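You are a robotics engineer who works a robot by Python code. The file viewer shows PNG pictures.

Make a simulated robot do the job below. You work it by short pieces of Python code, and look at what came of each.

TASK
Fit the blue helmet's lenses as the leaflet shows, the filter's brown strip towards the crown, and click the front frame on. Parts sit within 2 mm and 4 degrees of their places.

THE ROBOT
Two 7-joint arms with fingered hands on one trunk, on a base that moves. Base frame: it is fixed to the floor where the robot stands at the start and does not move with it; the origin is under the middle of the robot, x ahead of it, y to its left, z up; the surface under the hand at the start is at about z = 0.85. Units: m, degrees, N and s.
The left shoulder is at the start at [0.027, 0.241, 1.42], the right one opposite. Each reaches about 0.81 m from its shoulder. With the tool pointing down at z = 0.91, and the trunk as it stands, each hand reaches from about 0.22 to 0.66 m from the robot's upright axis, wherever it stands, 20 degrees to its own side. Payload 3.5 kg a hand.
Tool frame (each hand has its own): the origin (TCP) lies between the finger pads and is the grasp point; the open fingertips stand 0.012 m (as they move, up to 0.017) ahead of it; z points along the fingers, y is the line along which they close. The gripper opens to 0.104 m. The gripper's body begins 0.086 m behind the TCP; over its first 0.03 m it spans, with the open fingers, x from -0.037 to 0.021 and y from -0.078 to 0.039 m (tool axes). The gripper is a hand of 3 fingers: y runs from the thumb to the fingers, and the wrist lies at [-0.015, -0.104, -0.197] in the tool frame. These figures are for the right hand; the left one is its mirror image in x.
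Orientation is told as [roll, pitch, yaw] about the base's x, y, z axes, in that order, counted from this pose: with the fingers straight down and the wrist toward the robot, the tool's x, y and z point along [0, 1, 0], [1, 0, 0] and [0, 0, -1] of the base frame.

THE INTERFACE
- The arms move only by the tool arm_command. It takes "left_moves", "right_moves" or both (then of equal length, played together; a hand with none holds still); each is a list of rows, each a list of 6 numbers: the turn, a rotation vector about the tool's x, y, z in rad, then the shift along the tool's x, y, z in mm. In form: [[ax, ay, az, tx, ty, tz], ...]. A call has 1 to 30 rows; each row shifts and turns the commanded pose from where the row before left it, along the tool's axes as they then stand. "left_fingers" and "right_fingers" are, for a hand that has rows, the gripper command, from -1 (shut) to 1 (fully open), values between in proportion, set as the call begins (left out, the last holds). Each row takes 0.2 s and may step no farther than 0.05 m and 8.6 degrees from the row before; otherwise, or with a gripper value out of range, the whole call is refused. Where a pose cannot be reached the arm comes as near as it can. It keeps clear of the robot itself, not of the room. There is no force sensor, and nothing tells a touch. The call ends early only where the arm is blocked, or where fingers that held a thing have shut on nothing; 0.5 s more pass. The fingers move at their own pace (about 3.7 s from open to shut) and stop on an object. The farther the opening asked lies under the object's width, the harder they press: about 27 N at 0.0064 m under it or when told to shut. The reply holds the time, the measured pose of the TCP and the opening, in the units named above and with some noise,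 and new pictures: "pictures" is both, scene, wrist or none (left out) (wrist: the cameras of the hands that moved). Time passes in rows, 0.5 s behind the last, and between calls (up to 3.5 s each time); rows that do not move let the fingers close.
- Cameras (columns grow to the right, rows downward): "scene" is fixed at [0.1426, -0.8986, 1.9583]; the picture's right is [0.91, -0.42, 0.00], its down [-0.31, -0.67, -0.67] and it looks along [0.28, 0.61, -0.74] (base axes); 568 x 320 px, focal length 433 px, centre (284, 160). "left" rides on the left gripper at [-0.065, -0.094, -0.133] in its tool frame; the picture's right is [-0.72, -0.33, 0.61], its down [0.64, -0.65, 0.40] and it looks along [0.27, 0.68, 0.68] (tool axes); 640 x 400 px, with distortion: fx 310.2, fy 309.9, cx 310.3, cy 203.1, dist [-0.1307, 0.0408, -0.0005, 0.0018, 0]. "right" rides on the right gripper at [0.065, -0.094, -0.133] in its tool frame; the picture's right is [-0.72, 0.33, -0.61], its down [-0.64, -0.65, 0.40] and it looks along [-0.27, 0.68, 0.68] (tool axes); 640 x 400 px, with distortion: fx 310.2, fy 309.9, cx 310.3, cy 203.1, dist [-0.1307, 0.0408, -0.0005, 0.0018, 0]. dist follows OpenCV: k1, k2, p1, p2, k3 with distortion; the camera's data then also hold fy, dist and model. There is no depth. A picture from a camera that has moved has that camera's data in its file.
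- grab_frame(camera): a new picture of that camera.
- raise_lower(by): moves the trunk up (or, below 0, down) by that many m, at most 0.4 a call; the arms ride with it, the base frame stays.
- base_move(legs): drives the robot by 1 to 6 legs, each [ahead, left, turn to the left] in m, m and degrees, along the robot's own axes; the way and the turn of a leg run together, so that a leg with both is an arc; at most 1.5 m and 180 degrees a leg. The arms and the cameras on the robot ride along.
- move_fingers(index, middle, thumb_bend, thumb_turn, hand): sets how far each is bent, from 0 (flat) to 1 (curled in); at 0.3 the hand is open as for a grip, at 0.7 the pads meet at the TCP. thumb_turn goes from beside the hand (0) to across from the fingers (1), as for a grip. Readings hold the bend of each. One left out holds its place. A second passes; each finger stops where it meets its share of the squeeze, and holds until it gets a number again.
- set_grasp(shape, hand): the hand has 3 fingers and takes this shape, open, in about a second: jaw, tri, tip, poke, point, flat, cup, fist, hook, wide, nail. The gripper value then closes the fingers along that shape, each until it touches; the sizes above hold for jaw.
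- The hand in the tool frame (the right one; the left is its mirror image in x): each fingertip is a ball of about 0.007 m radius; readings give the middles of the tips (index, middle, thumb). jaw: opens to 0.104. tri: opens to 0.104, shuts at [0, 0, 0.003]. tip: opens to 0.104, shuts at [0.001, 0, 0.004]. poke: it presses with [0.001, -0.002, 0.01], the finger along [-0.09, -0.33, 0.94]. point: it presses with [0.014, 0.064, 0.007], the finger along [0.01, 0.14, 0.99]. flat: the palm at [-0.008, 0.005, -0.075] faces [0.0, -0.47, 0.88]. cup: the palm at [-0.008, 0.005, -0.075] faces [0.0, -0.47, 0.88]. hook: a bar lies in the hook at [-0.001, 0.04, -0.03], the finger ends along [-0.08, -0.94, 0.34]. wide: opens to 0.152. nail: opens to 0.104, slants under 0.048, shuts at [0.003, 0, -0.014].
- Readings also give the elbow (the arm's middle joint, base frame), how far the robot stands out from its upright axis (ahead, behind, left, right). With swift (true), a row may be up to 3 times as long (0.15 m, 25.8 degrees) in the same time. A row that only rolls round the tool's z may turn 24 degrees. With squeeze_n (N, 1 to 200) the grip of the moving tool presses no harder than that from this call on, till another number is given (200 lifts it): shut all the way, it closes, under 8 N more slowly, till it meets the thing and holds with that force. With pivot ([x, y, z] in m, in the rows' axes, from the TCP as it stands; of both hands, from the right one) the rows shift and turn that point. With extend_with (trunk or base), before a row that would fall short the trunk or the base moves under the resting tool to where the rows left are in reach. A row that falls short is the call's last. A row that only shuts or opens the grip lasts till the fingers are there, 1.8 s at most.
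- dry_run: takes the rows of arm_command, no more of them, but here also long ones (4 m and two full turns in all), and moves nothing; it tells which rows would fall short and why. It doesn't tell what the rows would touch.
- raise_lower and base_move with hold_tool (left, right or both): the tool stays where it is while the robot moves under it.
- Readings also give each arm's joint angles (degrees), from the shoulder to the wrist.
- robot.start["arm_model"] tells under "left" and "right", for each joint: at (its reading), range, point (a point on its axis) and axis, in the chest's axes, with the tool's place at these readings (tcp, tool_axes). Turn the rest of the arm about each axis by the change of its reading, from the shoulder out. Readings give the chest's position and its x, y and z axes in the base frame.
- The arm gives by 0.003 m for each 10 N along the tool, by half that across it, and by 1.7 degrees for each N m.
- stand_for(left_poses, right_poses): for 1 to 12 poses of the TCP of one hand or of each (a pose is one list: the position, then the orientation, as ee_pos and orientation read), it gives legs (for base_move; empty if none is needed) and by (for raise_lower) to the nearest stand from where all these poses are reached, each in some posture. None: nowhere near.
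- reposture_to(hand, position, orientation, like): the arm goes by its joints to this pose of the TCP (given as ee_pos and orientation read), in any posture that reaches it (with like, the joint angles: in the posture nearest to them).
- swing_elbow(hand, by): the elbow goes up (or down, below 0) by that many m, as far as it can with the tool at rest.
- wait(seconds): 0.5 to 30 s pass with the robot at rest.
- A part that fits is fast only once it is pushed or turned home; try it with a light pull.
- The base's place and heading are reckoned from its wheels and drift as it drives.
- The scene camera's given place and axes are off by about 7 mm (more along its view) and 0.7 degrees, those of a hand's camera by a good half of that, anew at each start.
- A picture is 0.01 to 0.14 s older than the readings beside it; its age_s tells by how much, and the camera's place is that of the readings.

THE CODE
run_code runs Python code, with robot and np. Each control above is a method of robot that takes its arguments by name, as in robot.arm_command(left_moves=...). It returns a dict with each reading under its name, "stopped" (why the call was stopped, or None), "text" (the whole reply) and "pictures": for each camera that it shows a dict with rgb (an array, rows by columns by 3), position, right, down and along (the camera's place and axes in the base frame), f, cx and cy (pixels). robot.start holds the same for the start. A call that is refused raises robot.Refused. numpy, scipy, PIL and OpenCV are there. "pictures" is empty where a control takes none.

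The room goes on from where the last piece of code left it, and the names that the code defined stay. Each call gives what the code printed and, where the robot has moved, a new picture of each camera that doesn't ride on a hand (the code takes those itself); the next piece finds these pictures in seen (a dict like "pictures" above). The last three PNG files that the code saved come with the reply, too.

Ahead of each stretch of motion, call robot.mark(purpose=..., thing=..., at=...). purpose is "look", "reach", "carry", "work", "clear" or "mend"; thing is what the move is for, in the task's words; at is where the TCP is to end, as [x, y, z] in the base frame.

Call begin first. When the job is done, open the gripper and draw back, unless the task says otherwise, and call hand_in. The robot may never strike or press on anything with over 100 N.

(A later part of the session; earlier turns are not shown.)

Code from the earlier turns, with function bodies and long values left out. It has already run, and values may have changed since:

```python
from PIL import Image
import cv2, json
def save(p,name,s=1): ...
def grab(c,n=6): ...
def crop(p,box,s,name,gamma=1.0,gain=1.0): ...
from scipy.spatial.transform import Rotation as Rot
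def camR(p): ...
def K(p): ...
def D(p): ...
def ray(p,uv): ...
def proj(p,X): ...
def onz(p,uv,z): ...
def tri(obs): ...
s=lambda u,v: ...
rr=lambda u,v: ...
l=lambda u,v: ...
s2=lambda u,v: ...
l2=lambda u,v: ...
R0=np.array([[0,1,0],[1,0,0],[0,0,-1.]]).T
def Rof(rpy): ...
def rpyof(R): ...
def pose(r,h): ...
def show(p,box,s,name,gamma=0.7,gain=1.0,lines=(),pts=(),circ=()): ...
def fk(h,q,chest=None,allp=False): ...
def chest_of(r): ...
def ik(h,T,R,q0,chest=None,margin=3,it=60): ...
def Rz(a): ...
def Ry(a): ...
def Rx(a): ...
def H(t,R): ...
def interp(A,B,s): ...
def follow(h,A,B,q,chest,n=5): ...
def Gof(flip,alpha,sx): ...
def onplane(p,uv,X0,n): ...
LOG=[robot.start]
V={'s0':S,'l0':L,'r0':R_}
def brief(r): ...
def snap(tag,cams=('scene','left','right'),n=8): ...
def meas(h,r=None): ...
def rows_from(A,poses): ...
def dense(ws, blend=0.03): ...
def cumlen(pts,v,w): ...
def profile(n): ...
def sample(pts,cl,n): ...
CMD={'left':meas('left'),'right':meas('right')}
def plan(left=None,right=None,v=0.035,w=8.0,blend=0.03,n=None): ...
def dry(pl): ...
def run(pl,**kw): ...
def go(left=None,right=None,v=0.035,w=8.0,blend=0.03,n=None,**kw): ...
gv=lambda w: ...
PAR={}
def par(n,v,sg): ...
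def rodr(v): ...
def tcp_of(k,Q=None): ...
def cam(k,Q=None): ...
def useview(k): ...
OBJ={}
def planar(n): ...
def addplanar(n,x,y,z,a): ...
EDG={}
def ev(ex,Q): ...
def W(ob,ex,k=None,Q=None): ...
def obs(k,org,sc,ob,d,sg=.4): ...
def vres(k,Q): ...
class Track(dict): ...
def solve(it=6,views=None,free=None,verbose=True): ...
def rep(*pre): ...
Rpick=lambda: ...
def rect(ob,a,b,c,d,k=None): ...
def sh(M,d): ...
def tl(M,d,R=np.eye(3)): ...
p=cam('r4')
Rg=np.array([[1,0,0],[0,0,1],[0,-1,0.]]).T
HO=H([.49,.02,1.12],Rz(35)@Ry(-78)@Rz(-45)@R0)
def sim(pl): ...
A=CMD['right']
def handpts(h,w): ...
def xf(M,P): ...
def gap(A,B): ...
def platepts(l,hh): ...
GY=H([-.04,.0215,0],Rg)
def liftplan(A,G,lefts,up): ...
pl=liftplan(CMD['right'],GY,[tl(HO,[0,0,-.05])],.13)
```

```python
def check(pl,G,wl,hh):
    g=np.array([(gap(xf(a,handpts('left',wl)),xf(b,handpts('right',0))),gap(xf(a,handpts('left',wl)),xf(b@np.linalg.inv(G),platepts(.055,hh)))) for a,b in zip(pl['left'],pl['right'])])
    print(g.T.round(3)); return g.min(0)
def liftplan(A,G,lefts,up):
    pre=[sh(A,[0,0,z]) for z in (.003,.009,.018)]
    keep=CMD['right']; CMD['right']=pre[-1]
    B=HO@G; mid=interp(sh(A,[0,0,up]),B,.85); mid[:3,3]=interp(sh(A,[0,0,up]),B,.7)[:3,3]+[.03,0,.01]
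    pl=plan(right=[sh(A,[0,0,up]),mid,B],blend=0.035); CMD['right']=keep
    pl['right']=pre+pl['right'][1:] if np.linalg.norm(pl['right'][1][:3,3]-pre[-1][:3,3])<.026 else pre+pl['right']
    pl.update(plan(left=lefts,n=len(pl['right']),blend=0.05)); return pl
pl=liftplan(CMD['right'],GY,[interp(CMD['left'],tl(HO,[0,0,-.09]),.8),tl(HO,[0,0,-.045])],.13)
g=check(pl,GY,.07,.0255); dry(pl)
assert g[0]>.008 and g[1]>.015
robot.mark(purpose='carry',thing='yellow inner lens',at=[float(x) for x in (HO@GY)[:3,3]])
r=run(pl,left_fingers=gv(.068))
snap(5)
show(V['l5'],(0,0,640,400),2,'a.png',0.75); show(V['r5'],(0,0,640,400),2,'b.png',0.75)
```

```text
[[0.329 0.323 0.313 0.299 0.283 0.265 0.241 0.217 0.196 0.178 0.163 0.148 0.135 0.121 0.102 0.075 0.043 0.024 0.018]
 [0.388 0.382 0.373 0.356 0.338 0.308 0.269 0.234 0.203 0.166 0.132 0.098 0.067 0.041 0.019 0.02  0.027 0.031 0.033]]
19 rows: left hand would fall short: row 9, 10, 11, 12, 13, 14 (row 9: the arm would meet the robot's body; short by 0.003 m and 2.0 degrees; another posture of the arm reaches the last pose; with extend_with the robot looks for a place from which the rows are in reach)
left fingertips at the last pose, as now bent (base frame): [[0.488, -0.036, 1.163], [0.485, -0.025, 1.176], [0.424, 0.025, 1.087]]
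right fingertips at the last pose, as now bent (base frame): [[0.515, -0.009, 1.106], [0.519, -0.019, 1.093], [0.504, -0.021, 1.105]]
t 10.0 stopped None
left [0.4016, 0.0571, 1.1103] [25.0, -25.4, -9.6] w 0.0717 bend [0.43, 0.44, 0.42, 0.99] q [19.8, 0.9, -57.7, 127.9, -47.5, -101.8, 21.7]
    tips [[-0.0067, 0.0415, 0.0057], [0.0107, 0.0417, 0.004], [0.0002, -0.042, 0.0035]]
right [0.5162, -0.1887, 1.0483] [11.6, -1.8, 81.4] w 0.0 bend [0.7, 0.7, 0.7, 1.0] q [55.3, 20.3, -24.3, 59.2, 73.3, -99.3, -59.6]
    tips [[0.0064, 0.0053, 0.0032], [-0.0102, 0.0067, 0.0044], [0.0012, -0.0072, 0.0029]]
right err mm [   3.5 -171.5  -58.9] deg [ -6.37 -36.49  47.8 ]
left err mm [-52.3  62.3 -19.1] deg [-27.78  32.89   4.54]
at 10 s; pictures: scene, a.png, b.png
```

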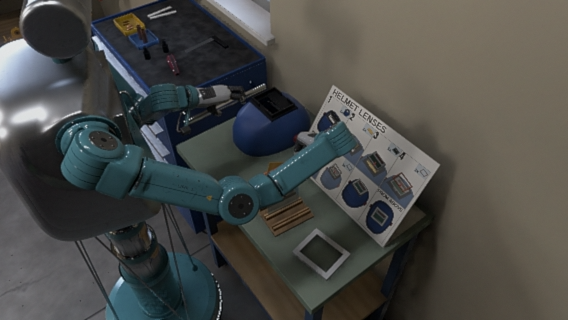

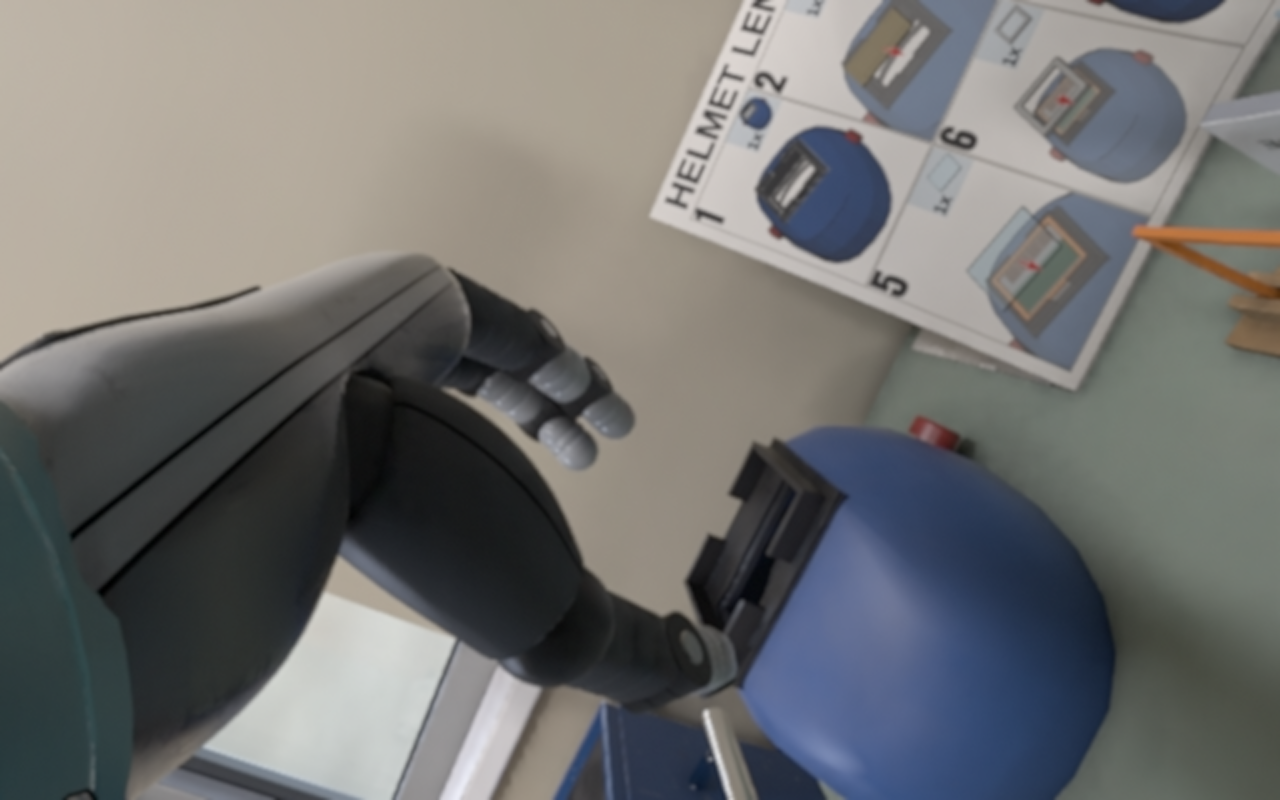

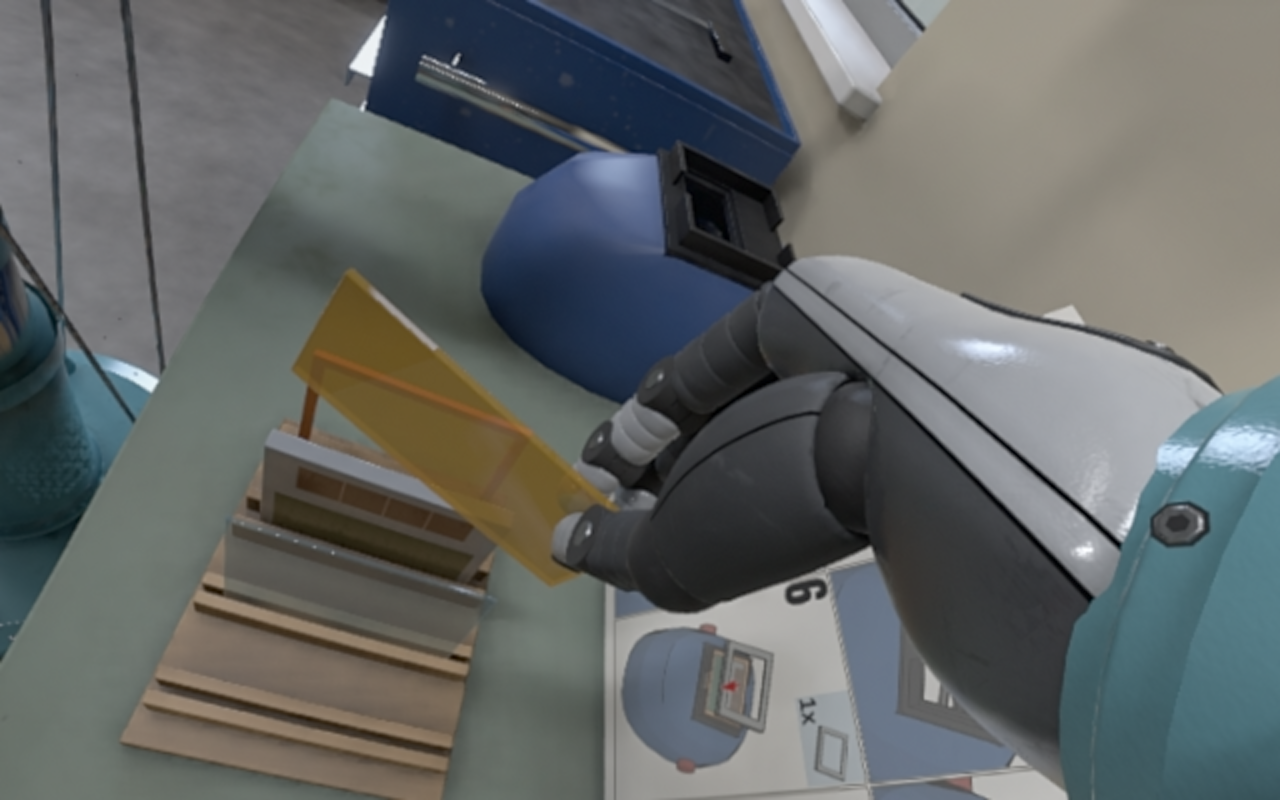

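```python
print(r['text'][:400]); print(r['text'][-500:])
CMD['right']=pl['right'][8]; print(pl['right'][8][:3,3],pl['left'][8][:3,3]); CMD['left']=meas('left')
crop(V['r5'],(50,120,330,400),5,'a.png',0.7); crop(V['r5'],(320,62,410,152),11,'b.png',0.5); crop(V['l5'],(335,210,435,350),9,'c.png',0.5)
```

```text
time: 10.0
left_ee_pos: [0.4016, 0.0571, 1.1103]
left_orientation: [25.0, -25.4, -9.6]
left_grip_width: 0.0717
left_shape: jaw
left_bend: [0.43, 0.44, 0.42, 0.99]
left_fingertips: [[-0.0067, 0.0415, 0.0057], [0.0107, 0.0417, 0.004], [0.0002, -0.042, 0.0035]]
left_joint angles: [19.8, 0.9, -57.7, 127.9, -47.5, -101.8, 21.7]
left_elbow: [0.1394, 0.2227, 1.0542]
left hand out of reach, approached as 
0.0072, 0.0029]]
right_joint angles: [55.3, 20.3, -24.3, 59.2, 73.3, -99.3, -59.6]
right_elbow: [0.2789, -0.3351, 1.1867]
left joints allow a turn about the tool's z of: [280.0, 0.0]
right joints allow a turn about the tool's z of: [120.0, -20.0]
trunk travel left (down, up): [-0.435, 0.319]
robot x, y, heading: [-0.0005, 0.0022, 0.4]
stands out: [0.601, 0.24, 0.306, 0.402]
chest position: [0.0157, -0.0001, 1.3413]
chest axes: [[0.999, 0.0, -0.0451], [0.0, 1.0, -0.0001], [0.0451, 0.0001, 0.999]]
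[ 0.5162 -0.1873  1.0495] [0.4024 0.0546 1.1119]
at 10 s; pictures: a.png, b.png, c.png
```

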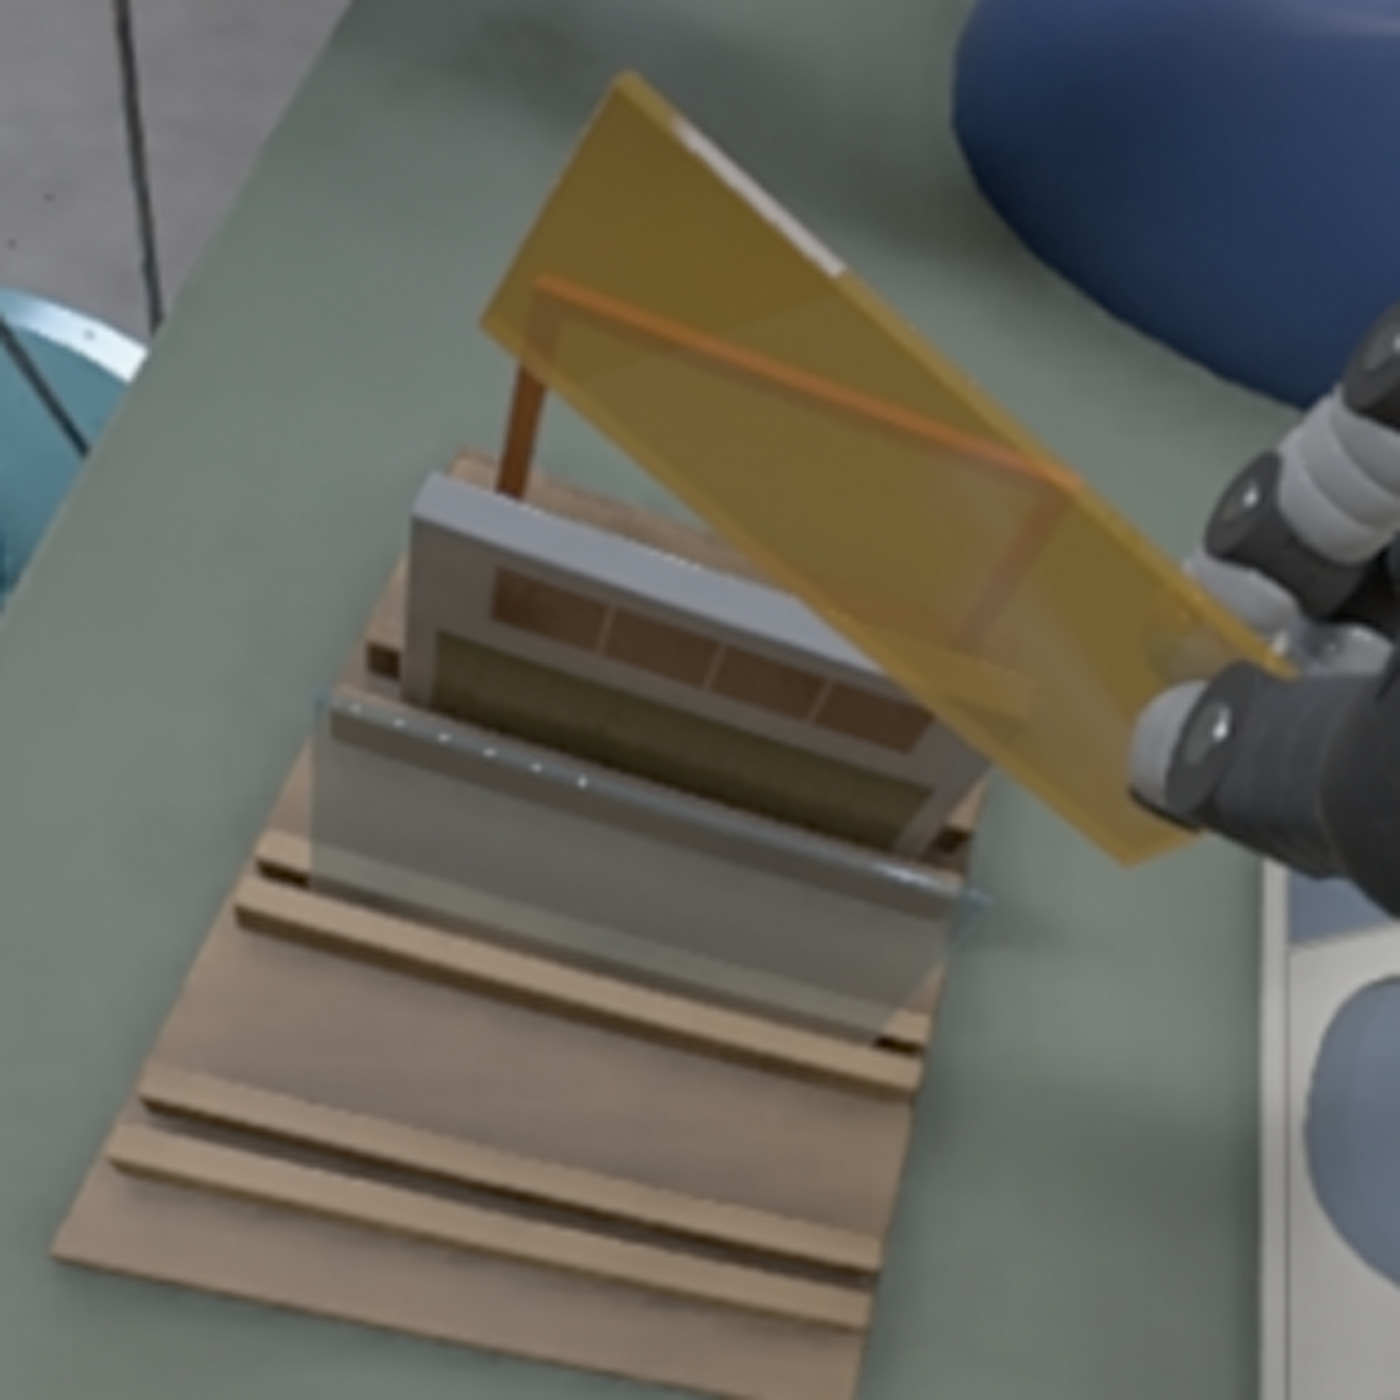

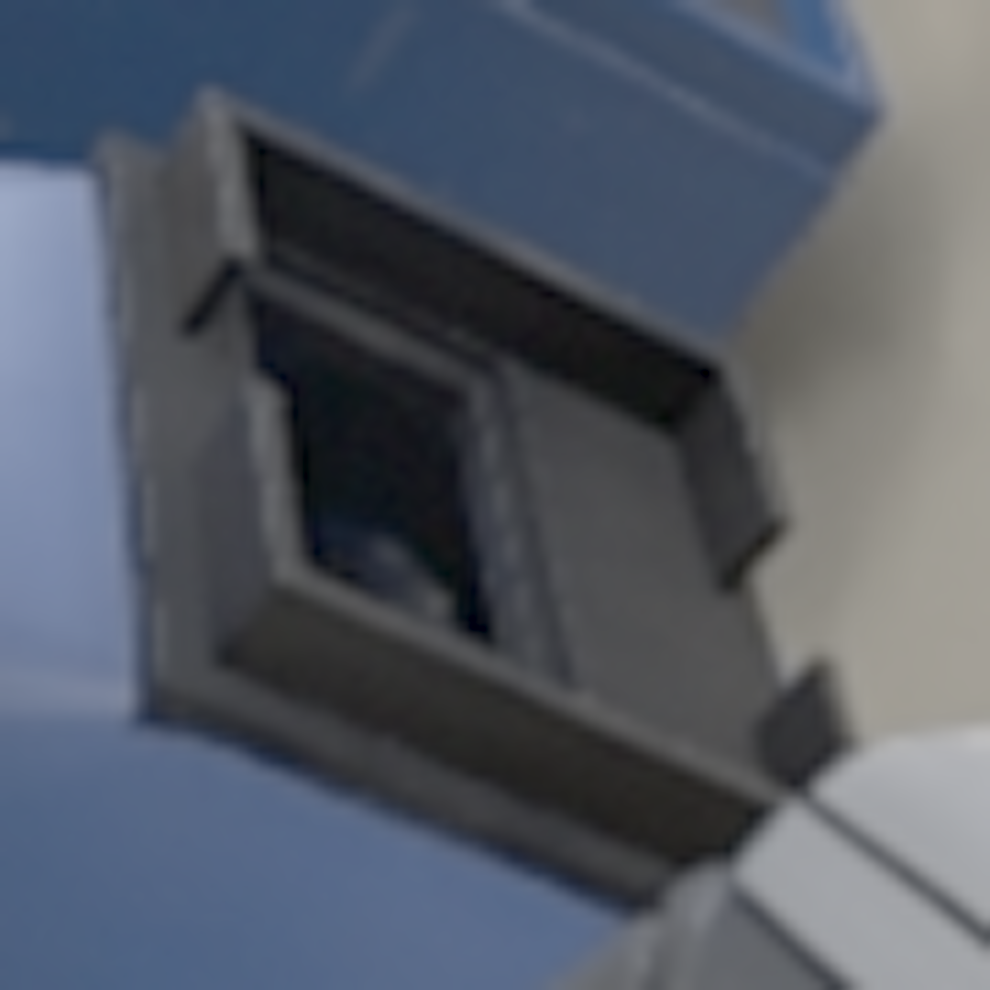

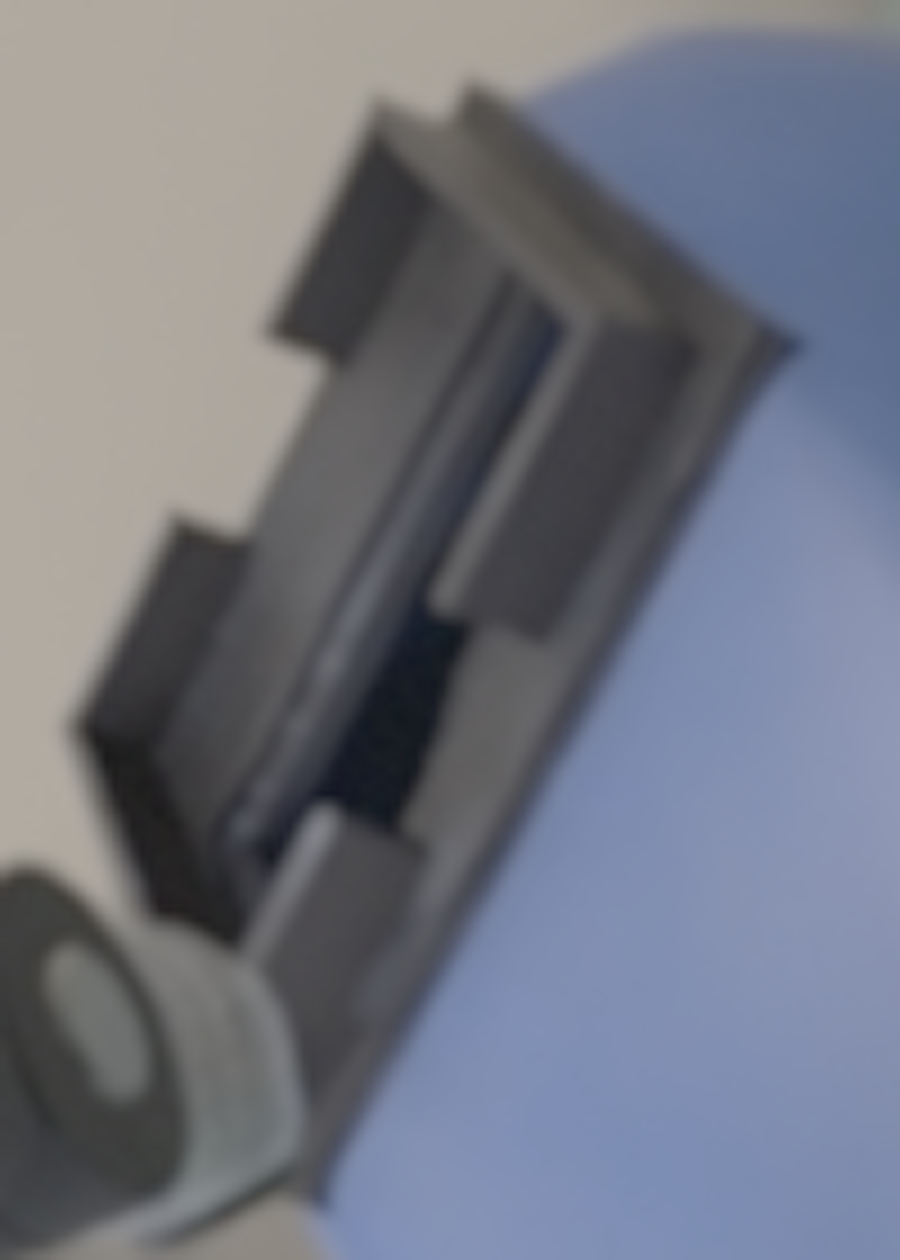

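```python
from scipy.ndimage import map_coordinates, gaussian_filter1d
def undist(p,uv):
    n=cv2.undistortPointsIter(np.array(uv,float).reshape(-1,1,2),K(p),D(p),None,None,(cv2.TERM_CRITERIA_COUNT|cv2.TERM_CRITERIA_EPS,50,1e-9)).reshape(-1,2); return np.c_[n,np.ones(len(n))]
EUV={}
def edge(k,ob,a,b,t0=.05,t1=.95,w=2.,sg=.5,chan=None,pol=0,step=7):
    useview(k); p=cam(k); ex=f'[({a}),({b})]'; A,B=W(ob,ex,k)
    Lpx=np.linalg.norm(proj(p,A+(B-A)*t0)-proj(p,A+(B-A)*t1)); n=int(np.clip(Lpx/step,2,14))
    img=np.sqrt(p['rgbf']+4)*16 if chan=='sqrt' else p['rgbf']; off=np.arange(-w-2,w+2.01,.1); out=[]
    for i in range(n):
        ts=t0+(t1-t0)*(i+np.linspace(0,1,9))/n; uv=proj(p,A+np.outer(ts,B-A)); d=uv[-1]-uv[0]; d/=np.linalg.norm(d); nr=np.array([-d[1],d[0]])
        if uv.min()<3 or uv[:,0].max()>img.shape[1]-3 or uv[:,1].max()>img.shape[0]-3: continue
        G=uv[:,None,:]+off[None,:,None]*nr-.5
        pr=np.stack([map_coordinates(img[...,c],[G[...,1],G[...,0]],order=1).mean(0) for c in range(3)],1)
        g=gaussian_filter1d(pr,4,axis=0,order=1,mode='nearest')*10
        if chan is not None and not isinstance(chan,str): g=g@np.array(chan,float); g=g*pol if pol else np.abs(g)
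        elif pol: g=g.sum(1)*pol
        else: g=np.linalg.norm(g,axis=1)
        m=np.where((np.abs(off)<=w)&(g>=np.roll(g,1))&(g>=np.roll(g,-1)))[0]
        if len(m)==0: continue
        j=m[np.argmax(g[m])]
        if g[j]>1.0: out.append(uv[4]+nr*off[j])
    if out:
        EDG.setdefault(k,{})[(ob,ex)]=(undist(p,out),sg); EUV.setdefault(k,{})[(ob,ex)]=np.array(out)
    return len(out)
def view(k,box,s,name,lines=(),gamma=.7,gain=1.,tips=(),dots=True):
    p=cam(k); circ=[]
    for h in tips:
        kk=h[0]+k[1:]; M=tcp_of(kk) if kk in V else meas(h,V[k]['rd'])
        circ+=[((M@np.r_[x,1])[:3],.007,(0,255,255)) for x in V[k]['rd'][h+'_fingertips']]
    show(p,box,s,name,gamma,gain,lines=lines,circ=circ)
    if dots:
        a=np.array(Image.open(name))
        for key,uv in EUV.get(k,{}).items():
            if key in EDG.get(k,{}):
                for q in uv: cv2.circle(a,tuple(int(v*16) for v in (q-box[:2])*s-.5),28,(0,255,0),-1,cv2.LINE_AA,4)
        Image.fromarray(a).save(name)
def addheld(n,h,M0,st=(.005,.005,.005),sr=.15):
    for i in range(6): par(f'{n}_{i}',0,st[i] if i<3 else sr)
    def loc(Q=None):
        Q=Q or PAR; e=[Q[f'{n}_{i}'] for i in range(6)]; return M0@H(e[:3],rodr(e[3:]))
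    def f(Q,k):
        kk=h[0]+k[1:]; return (tcp_of(kk,Q) if kk in V else meas(h,V[k]['rd']))@loc(Q)
    OBJ[n]=f; LOC[n]=loc
LOC={}
par('Yt',.0015,.0005);par('Ct',.00075,.0003);par('Dt',.004,.0003);par('Gt',.0015,.0003)
for n,v in dict(Yl=.054,Yh=.051,Cl=.055,Ch=.09,Dl=.055,Dh=.09,Gl=.055,Gh=.09).items(): par(n,v,.0002)
par('wt',.003,.0005)
obs('r5',(320,62),11,'P',{'-oa,ob,wh':(205,85),'-oa,-ob,wh':(275,580),'-oa,-ob,0':(213,655),'-oa,nw,wh':(226,260),'-oa,nw,0':(180,328),'-oa,-nw,wh':(248,378),'-ba,bb,0':(108,128),'-ba,-bb,0':(150,685),'oa,nw,wh':(795,523),'oa,-nw,wh':(828,652),'-oa+wt,ob-wt,wh':(240,128),'oa-wt,ob-wt,0':(672,437),'oa-wt,ob-wt,wh':(716,370)},.6)
obs('l5',(335,210),9,'P',{'oa,ob,wh':(62,722),'oa,-ob,wh':(378,92),'oa,-nw,wh':(257,328),'oa,nw,wh':(174,507),'ba,-bb,0':(469,70),'-oa,-ob,wh':(600,320),'-oa,-nw,wh':(452,620),'-oa,nw,wh':(342,810),'-oa,nw,0':(428,848),'-oa,-nw,0':(545,640),'-ba,-bb,0':(762,318)},.6)
obs('r5',(50,120),5,'K',{'-kl,k1,0':(49,1252),'-kl,k2,0':(461,447),'-rl,ya,rh':(105,1155),'-rl,yb,rh':(119,1124),'-rl,ca,rh':(234,900),'rl,ca,rh':(919,1090),'rl,ya,rh':(866,1331),'Dx-Dl,D1,Dh':(414,513),'Dx-Dl,D2,Dh':(432,472),'Cx-Cl,Cy,Ch':(320,696),'Cx+Cl,Cy,Ch':(993,901)})
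obs('l5',(0,0),2,'K',{'kl,k2,0':(1227,343),'Dx+Dl,D1,Dh':(1212,102),'Dx+Dl,D2,Dh':(1202,127),'Gx+Gl,G1,Gh':(1136,226),'Gx+Gl,G2,Gh':(1132,237)},.7)
addheld('hY','right',np.linalg.inv(GY))
obs('r5',(50,120),5,'hY',{'Yl,Yh/2,-Yt':(614,82),'Yl,Yh/2,Yt':(632,66),'Yl,-Yh/2,-Yt':(479,326),'-Yl,-Yh/2,-Yt':(1126,868)})
solve(8)
edge('r5','hY','Yl,Yh/2,Yt','-Yl,Yh/2,Yt',.4,.65,w=5,chan=(.5,.5,-1)); solve(4)
edge('r5','hY','Yl,Yh/2,Yt','-Yl,Yh/2,Yt',.4,.72,w=3,chan=(.5,.5,-1)); edge('r5','hY','Yl,-Yh/2,-Yt','-Yl,-Yh/2,-Yt',chan=(.5,.5,-1)); edge('r5','hY','Yl,-Yh/2,-Yt','Yl,Yh/2,-Yt',chan=(.5,.5,-1)); edge('r5','hY','-Yl,-Yh/2,-Yt','-Yl,Yh/2,-Yt',.03,.22,chan=(.5,.5,-1))
solve(6); rep()
def boxl(ob,l,h,t,k,col=(255,0,0)): return [(rect(ob,f'{l},{h},{z}',f'-{l},{h},{z}',f'-{l},-{h},{z}',f'{l},-{h},{z}',k),col) for z in (t,'-'+t)]
view('r5',(50,120,380,400),4,'a.png',boxl('hY','Yl','Yh/2','Yt','r5'),tips=['right'])
print([(np.linalg.inv(LOC['hY']())@np.r_[x,1])[:3] for x in LOG[-1]['right_fingertips']])
```

```text
{'l0': 0.92, 'l2': 0.74, 'l5': 1.06, 'r0': 0.69, 'r1': 0.56, 'r2': 1.04, 'r5': 0.98, 's0': 0.56, 's1': 0.5}
{'l0': 0.92, 'l2': 0.74, 'l5': 1.06, 'r0': 0.69, 'r1': 0.56, 'r2': 1.04, 'r5': 0.94, 's0': 0.56, 's1': 0.5}
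{'l0': 0.92, 'l2': 0.74, 'l5': 1.06, 'r0': 0.69, 'r1': 0.56, 'r2': 1.04, 'r5': 0.81, 's0': 0.56, 's1': 0.5}
m_scene0=1.0±5.9  m_scene1=3.4±5.6  m_scene2=-7.0±3.8  m_scene3=-6.2±4.1  m_scene4=-3.9±4.3  m_scene5=4.2±3.9  m_left0=0.9±1.4  m_left1=0.1±1.3  m_left2=-0.1±1.2  m_left3=-3.2±3.0  m_left4=0.6±2.7  m_left5=-5.3±2.5  m_right0=1.8±0.8  m_right1=-0.2±0.8  m_right2=-2.4±0.8  m_right3=-5.0±2.1  m_right4=-1.1±2.0  m_right5=2.5±2.2  Kx=460.5±0.5  Ky=-168.0±2.5  Kz=855.5±1.1  Ka=116.4±3.0  Px=585.8±1.2  Py=160.9±1.1  Pz=971.6±1.2  Pa=219.9±4.0  Fx=497.8±0.6  Fy=-372.1±0.6  Fz=860.2±1.4  Fa=389.9±3.8  kl=69.5±0.2  k1=-88.1±2.5  k2=86.6±2.5  rl=65.6±0.1  rh=15.9±0.3  ya=-74.2±2.5  yb=-69.0±2.5  yc=-64.2±2.5  yd=-59.2±2.5  ca=-29.6±2.5  cb=-24.6±2.5  cc=-20.9±2.5  cd=-15.6±2.5  Yx=0.1±0.2  Yy=-66.6±2.5  Yh=51.0±0.2  Yl=54.1±0.1  Cx=0.3±0.2  Cy=-16.8±2.5  Ch=90.0±0.2  Cl=54.9±0.1  Dx=0.1±0.2  D1=17.1±2.5  D2=25.4±2.5  Dh=90.0±0.2  Dl=54.7±0.1  Gx=0.2±0.2  G1=69.2±2.5  G2=72.5±2.5  Gh=90.1±0.2  Gl=55.1±0.1  Gw=7.0±0.2  oa=48.6±0.3  ob=58.6±0.4  wt=3.3±0.4  wh=14.5±0.3  ba=56.9±0.5  bb=66.5±0.5  nw=16.0±0.3  rx=8.0±0.0  rd=3.0±0.0  fa=53.6±0.3  fb=63.8±0.4  fi=39.5±0.2  fj=49.6±0.3  Yt=1.4±0.1  Ct=0.8±0.0  Dt=4.0±0.0  Gt=1.5±0.0  hY_0=-2.0±0.5  hY_1=1.9±1.3  hY_2=1.8±0.6  hY_3=44.5±7.4  hY_4=-46.0±4.9  hY_5=6.3±5.2
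[array([-0.0313,  0.0168,  0.0043]), array([-0.0478,  0.0158,  0.0065]), array([-0.0371,  0.0166, -0.008 ])]
at 10 s; pictures: a.png
```

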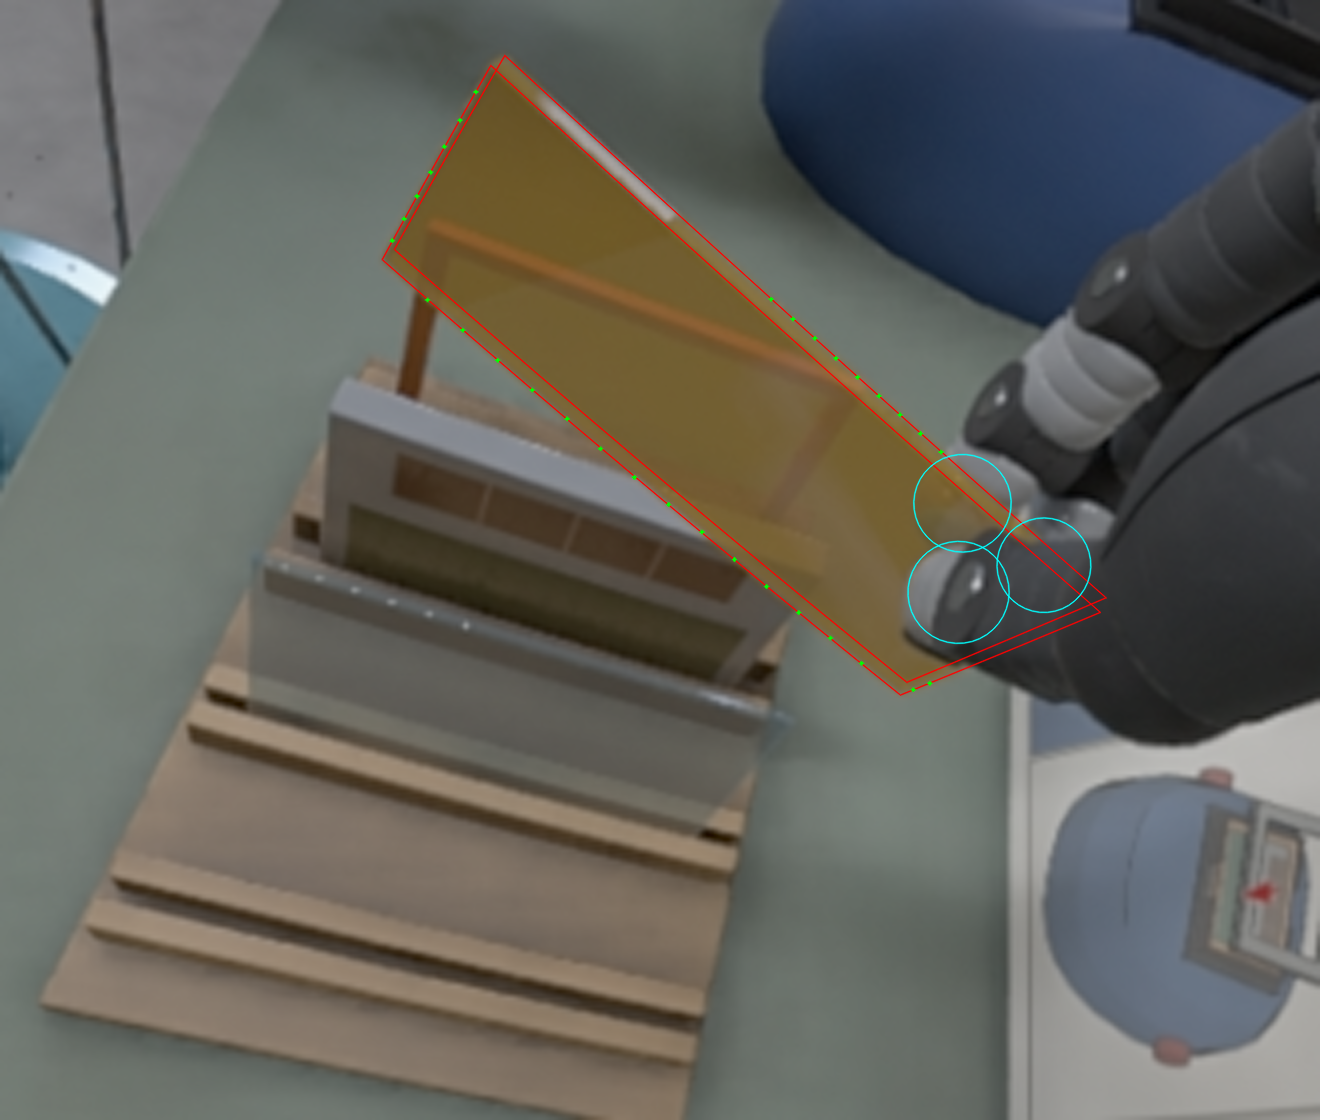

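```python
def dry(pl):
    r=robot.dry_run(**{h+'_moves':rows_from(CMD[h],pl[h]) for h in pl}); ok='every row is in reach' in r['text']
    print(len(list(pl.values())[0]),'rows:',r['text'].split('\n')[0] if ok else r['text']); return ok
_run=run
def run(pl,**kw):
    assert dry(pl)
    return _run(pl,**kw)
HO=H([.52,.035,1.12],Rz(35)@Ry(-78)@Rz(-45)@R0)
G=np.linalg.inv(LOC['hY']())
B=HO@G; mid=interp(CMD['right'],B,.85); mid[:3,3]=interp(CMD['right'],B,.65)[:3,3]+[.02,0,.0]
pl=plan(right=[mid,B],left=[interp(CMD['left'],tl(HO,[0,0,-.07]),.8),tl(HO,[0,0,-.035])],blend=.04)
g=check(pl,G,.07,.0255)
assert g[0]>.006 and g[1]>.012
robot.mark(purpose='carry',thing='yellow inner lens',at=[float(x) for x in B[:3,3]])
r=run(pl)
snap(6)
view('l6',(0,0,640,400),2,'a.png',boxl('hY','Yl','Yh/2','Yt','r6'),tips=['right','left']); view('r6',(0,0,640,400),2,'b.png',boxl('hY','Yl','Yh/2','Yt','r6'),tips=['right','left'])
```

```text
[[0.196 0.185 0.17  0.152 0.135 0.119 0.1   0.074 0.041 0.021 0.015]
 [0.195 0.176 0.145 0.11  0.075 0.046 0.019 0.018 0.021 0.023 0.024]]
11 rows: every row is in reach
t 12.6 stopped None
left [0.4919, 0.0171, 1.1268] [73.3, -43.3, -43.2] w 0.0717 bend [0.43, 0.44, 0.42, 0.99] q [36.4, 5.1, -77.2, 96.0, -69.6, -87.0, 36.7]
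    tips [[-0.0067, 0.0415, 0.0057], [0.0107, 0.0417, 0.004], [0.0002, -0.042, 0.0035]]
right [0.5422, -0.0004, 1.1061] [44.4, 8.2, 35.0] w 0.0 bend [0.7, 0.7, 0.7, 1.0] q [56.3, 2.8, -21.6, 59.0, 63.5, -84.6, 7.0]
    tips [[0.0064, 0.0053, 0.0032], [-0.0102, 0.0058, 0.0043], [0.0012, -0.0072, 0.0029]]
left err mm [-0.1  1.7 -0.5] deg [0.33 0.32 0.08]
right err mm [ 1.7  0.1 -1.6] deg [-0.13 -0.25 -0.04]
at 13 s; pictures: scene, a.png, b.png
```

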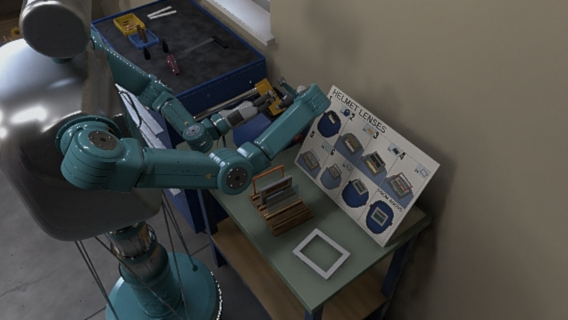

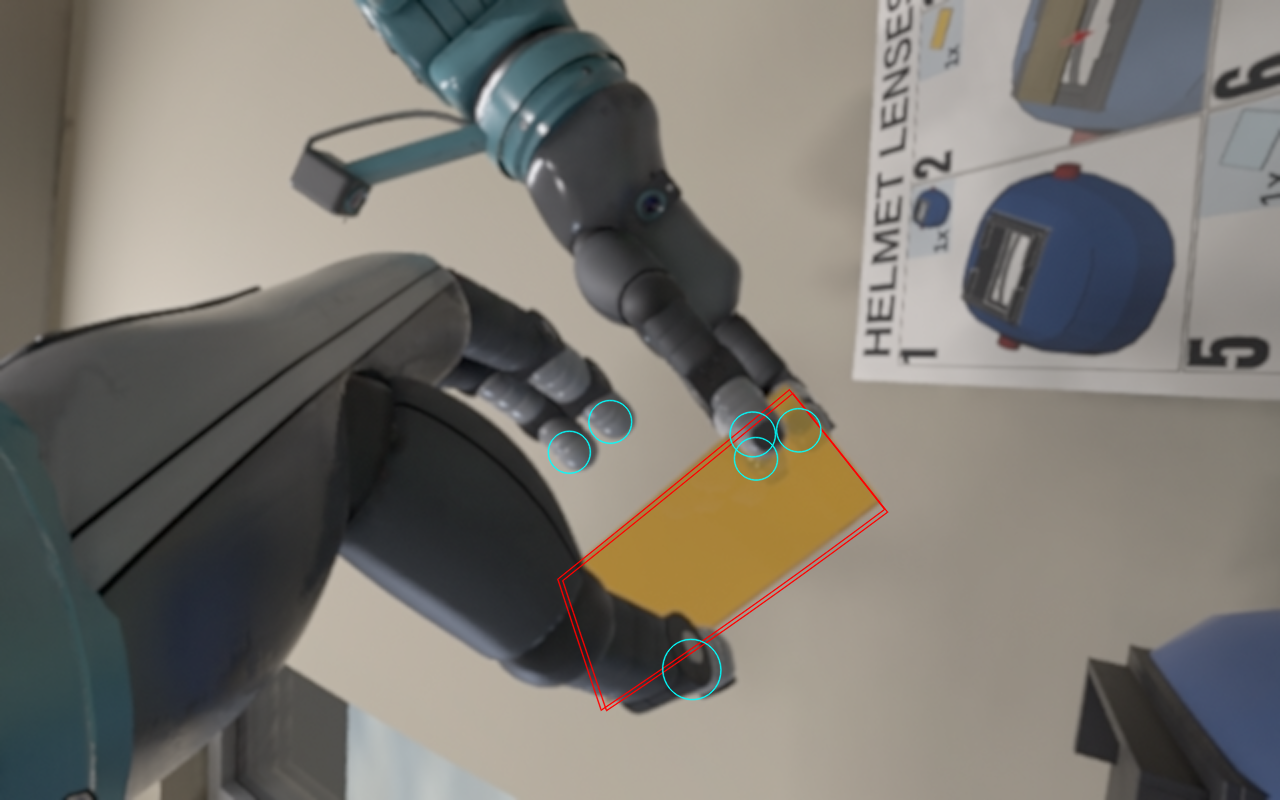

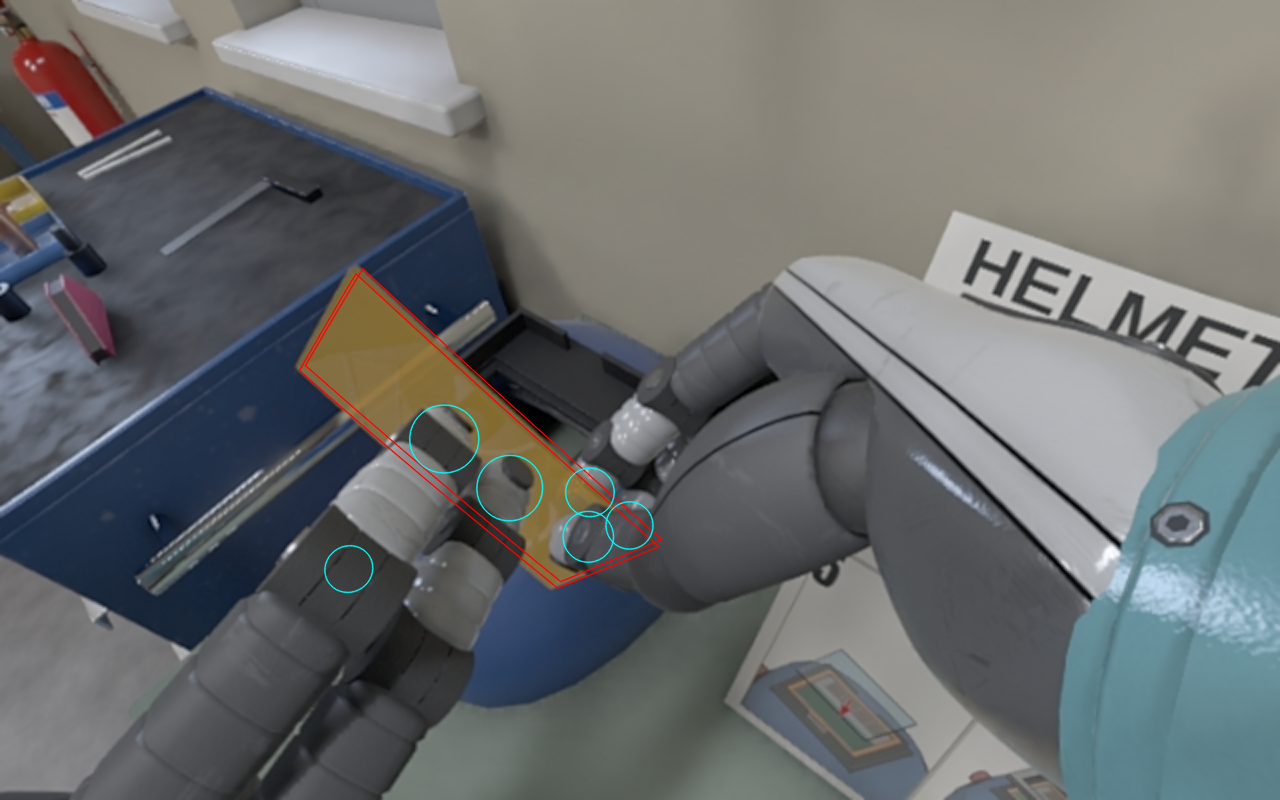

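```python
def sil(k,ob,l,h,t,rng,**kw):
    # rng: side -> list of (t0,t1); sides run from - to +
    p=cam(k); c=(np.linalg.inv(OBJ[ob](PAR,k))@np.r_[p['position'],1])[:3]; Lv,Hv=ev(l,PAR),ev(h,PAR)
    near,far=('-'+t,t) if c[2]<0 else (t,'-'+t); cnt={}
    for side,rs in rng.items():
        vis={'+y':c[1]>Hv,'-y':c[1]<-Hv,'+x':c[0]>Lv,'-x':c[0]<-Lv}[side]; z=far if vis else near; sg_='' if side[0]=='+' else '-'
        a,b=((f'-{l},{sg_}{h},{z}',f'{l},{sg_}{h},{z}') if side[1]=='y' else (f'{sg_}{l},-{h},{z}',f'{sg_}{l},{h},{z}'))
        for i,(t0,t1) in enumerate(rs): cnt[side,i]=edge(k,ob,a+' '*i,b,t0,t1,**kw)
    return cnt
addheld('hY6','right',LOC['hY'](),st=(.001,.001,.001),sr=.03)
YC=(.5,.5,-1)
useview('l6');useview('r6')
for n,X in {'A':(.727,.012,1.105),'B':(.5816,-.019,.851)}.items():
    for i in range(3): par(f'w{n}{i}',X[i],.02)
wA,wB='wA0,wA1,wA2','wB0,wB1,wB2'
obs('l6',(0,0),2,'W',{wA:(852,380)},.7);obs('r6',(0,0),2,'W',{wA:(954,210),wB:(724,701)},.7);obs('l5',(0,0),2,'W',{wA:(649,216),wB:(1075,390)},.7);obs('l0',(0,0),2,'W',{wA:(639,56),wB:(925,333)},.7);obs('r0',(0,0),2,'W',{wB:(92,293.5)},.7);obs('r1',(0,0),2,'W',{wB:(90,215)},.7);obs('r5',(0,0),2,'W',{wA:(1073,305)},.7)
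for w_ in (6,2):
    sil('l6','hY6','Yl','Yh/2','Yt',{'+y':[(.3,.82)],'-y':[(.03,.5)],'-x':[(.05,.55)]},w=w_,chan=YC)
    sil('r6','hY6','Yl','Yh/2','Yt',{'+y':[(.32,.97)],'-y':[(.68,.97),(.02,.1)],'+x':[(.05,.95)],'-x':[(.03,.2)]},w=min(w_,3),chan=YC)
    solve(4)
rep('m_','hY6','v_l6','v_r6','P','Yt')
view('l6',(250,170,460,360),5,'a.png',boxl('hY6','Yl','Yh/2','Yt','r6'),tips=['right','left']); view('r6',(130,120,360,310),5,'b.png',boxl('hY6','Yl','Yh/2','Yt','r6'),tips=['right','left'])
print([(np.linalg.inv(LOC['hY6']())@np.r_[x,1])[:3] for x in LOG[-1]['right_fingertips']])
def pp(M): return f'{(M[:3,3]*1000).round(1)} mm {np.degrees(Rot.from_matrix(M[:3,:3]).as_rotvec()).round(2)} deg'
print(pp(np.linalg.inv(tcp_of('l6'))@OBJ['hY6'](PAR,'r6')))
```

```text
{'l0': 0.85, 'l2': 0.82, 'l5': 1.06, 'l6': 0.18, 'r0': 0.69, 'r1': 0.55, 'r2': 1.04, 'r5': 0.83, 'r6': 0.45, 's0': 0.57, 's1': 0.55}
{'l0': 0.84, 'l2': 0.82, 'l5': 1.06, 'l6': 0.21, 'r0': 0.69, 'r1': 0.55, 'r2': 1.04, 'r5': 0.83, 'r6': 0.36, 's0': 0.56, 's1': 0.55}
m_scene0=1.7±5.9  m_scene1=4.3±5.6  m_scene2=-10.1±3.7  m_scene3=-4.6±4.0  m_scene4=-4.7±4.3  m_scene5=1.8±3.4  m_left0=-0.6±0.9  m_left1=1.9±0.9  m_left2=-2.8±0.8  m_left3=-2.2±2.4  m_left4=-1.8±2.1  m_left5=-8.5±1.8  m_right0=3.3±0.6  m_right1=-0.5±0.6  m_right2=-3.5±0.6  m_right3=-2.9±1.8  m_right4=-2.7±1.6  m_right5=1.2±1.6  Px=585.5±0.8  Py=163.1±0.9  Pz=972.7±0.8  Pa=222.6±3.4  Yt=1.2±0.1  hY6_0=2.0±0.4  hY6_1=0.5±0.7  hY6_2=-0.2±0.4  hY6_3=18.6±5.1  hY6_4=-24.0±3.3  hY6_5=-14.1±3.5  v_l60=-0.3±0.5  v_l61=0.2±0.4  v_l62=-0.1±0.4  v_l63=0.1±1.2  v_l64=-0.0±1.2  v_l65=-0.2±1.2  v_r60=0.4±0.5  v_r61=-0.4±0.4  v_r62=0.1±0.4  v_r63=-0.3±1.2  v_r64=0.0±1.2  v_r65=0.1±1.2
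[array([-0.0334,  0.0159,  0.0049]), array([-0.0499,  0.0148,  0.0067]), array([-0.0395,  0.0154, -0.0072])]
[-0.9  2.2 35.8] mm [ 0.75 -1.43 -1.49] deg
at 13 s; pictures: a.png, b.png
```

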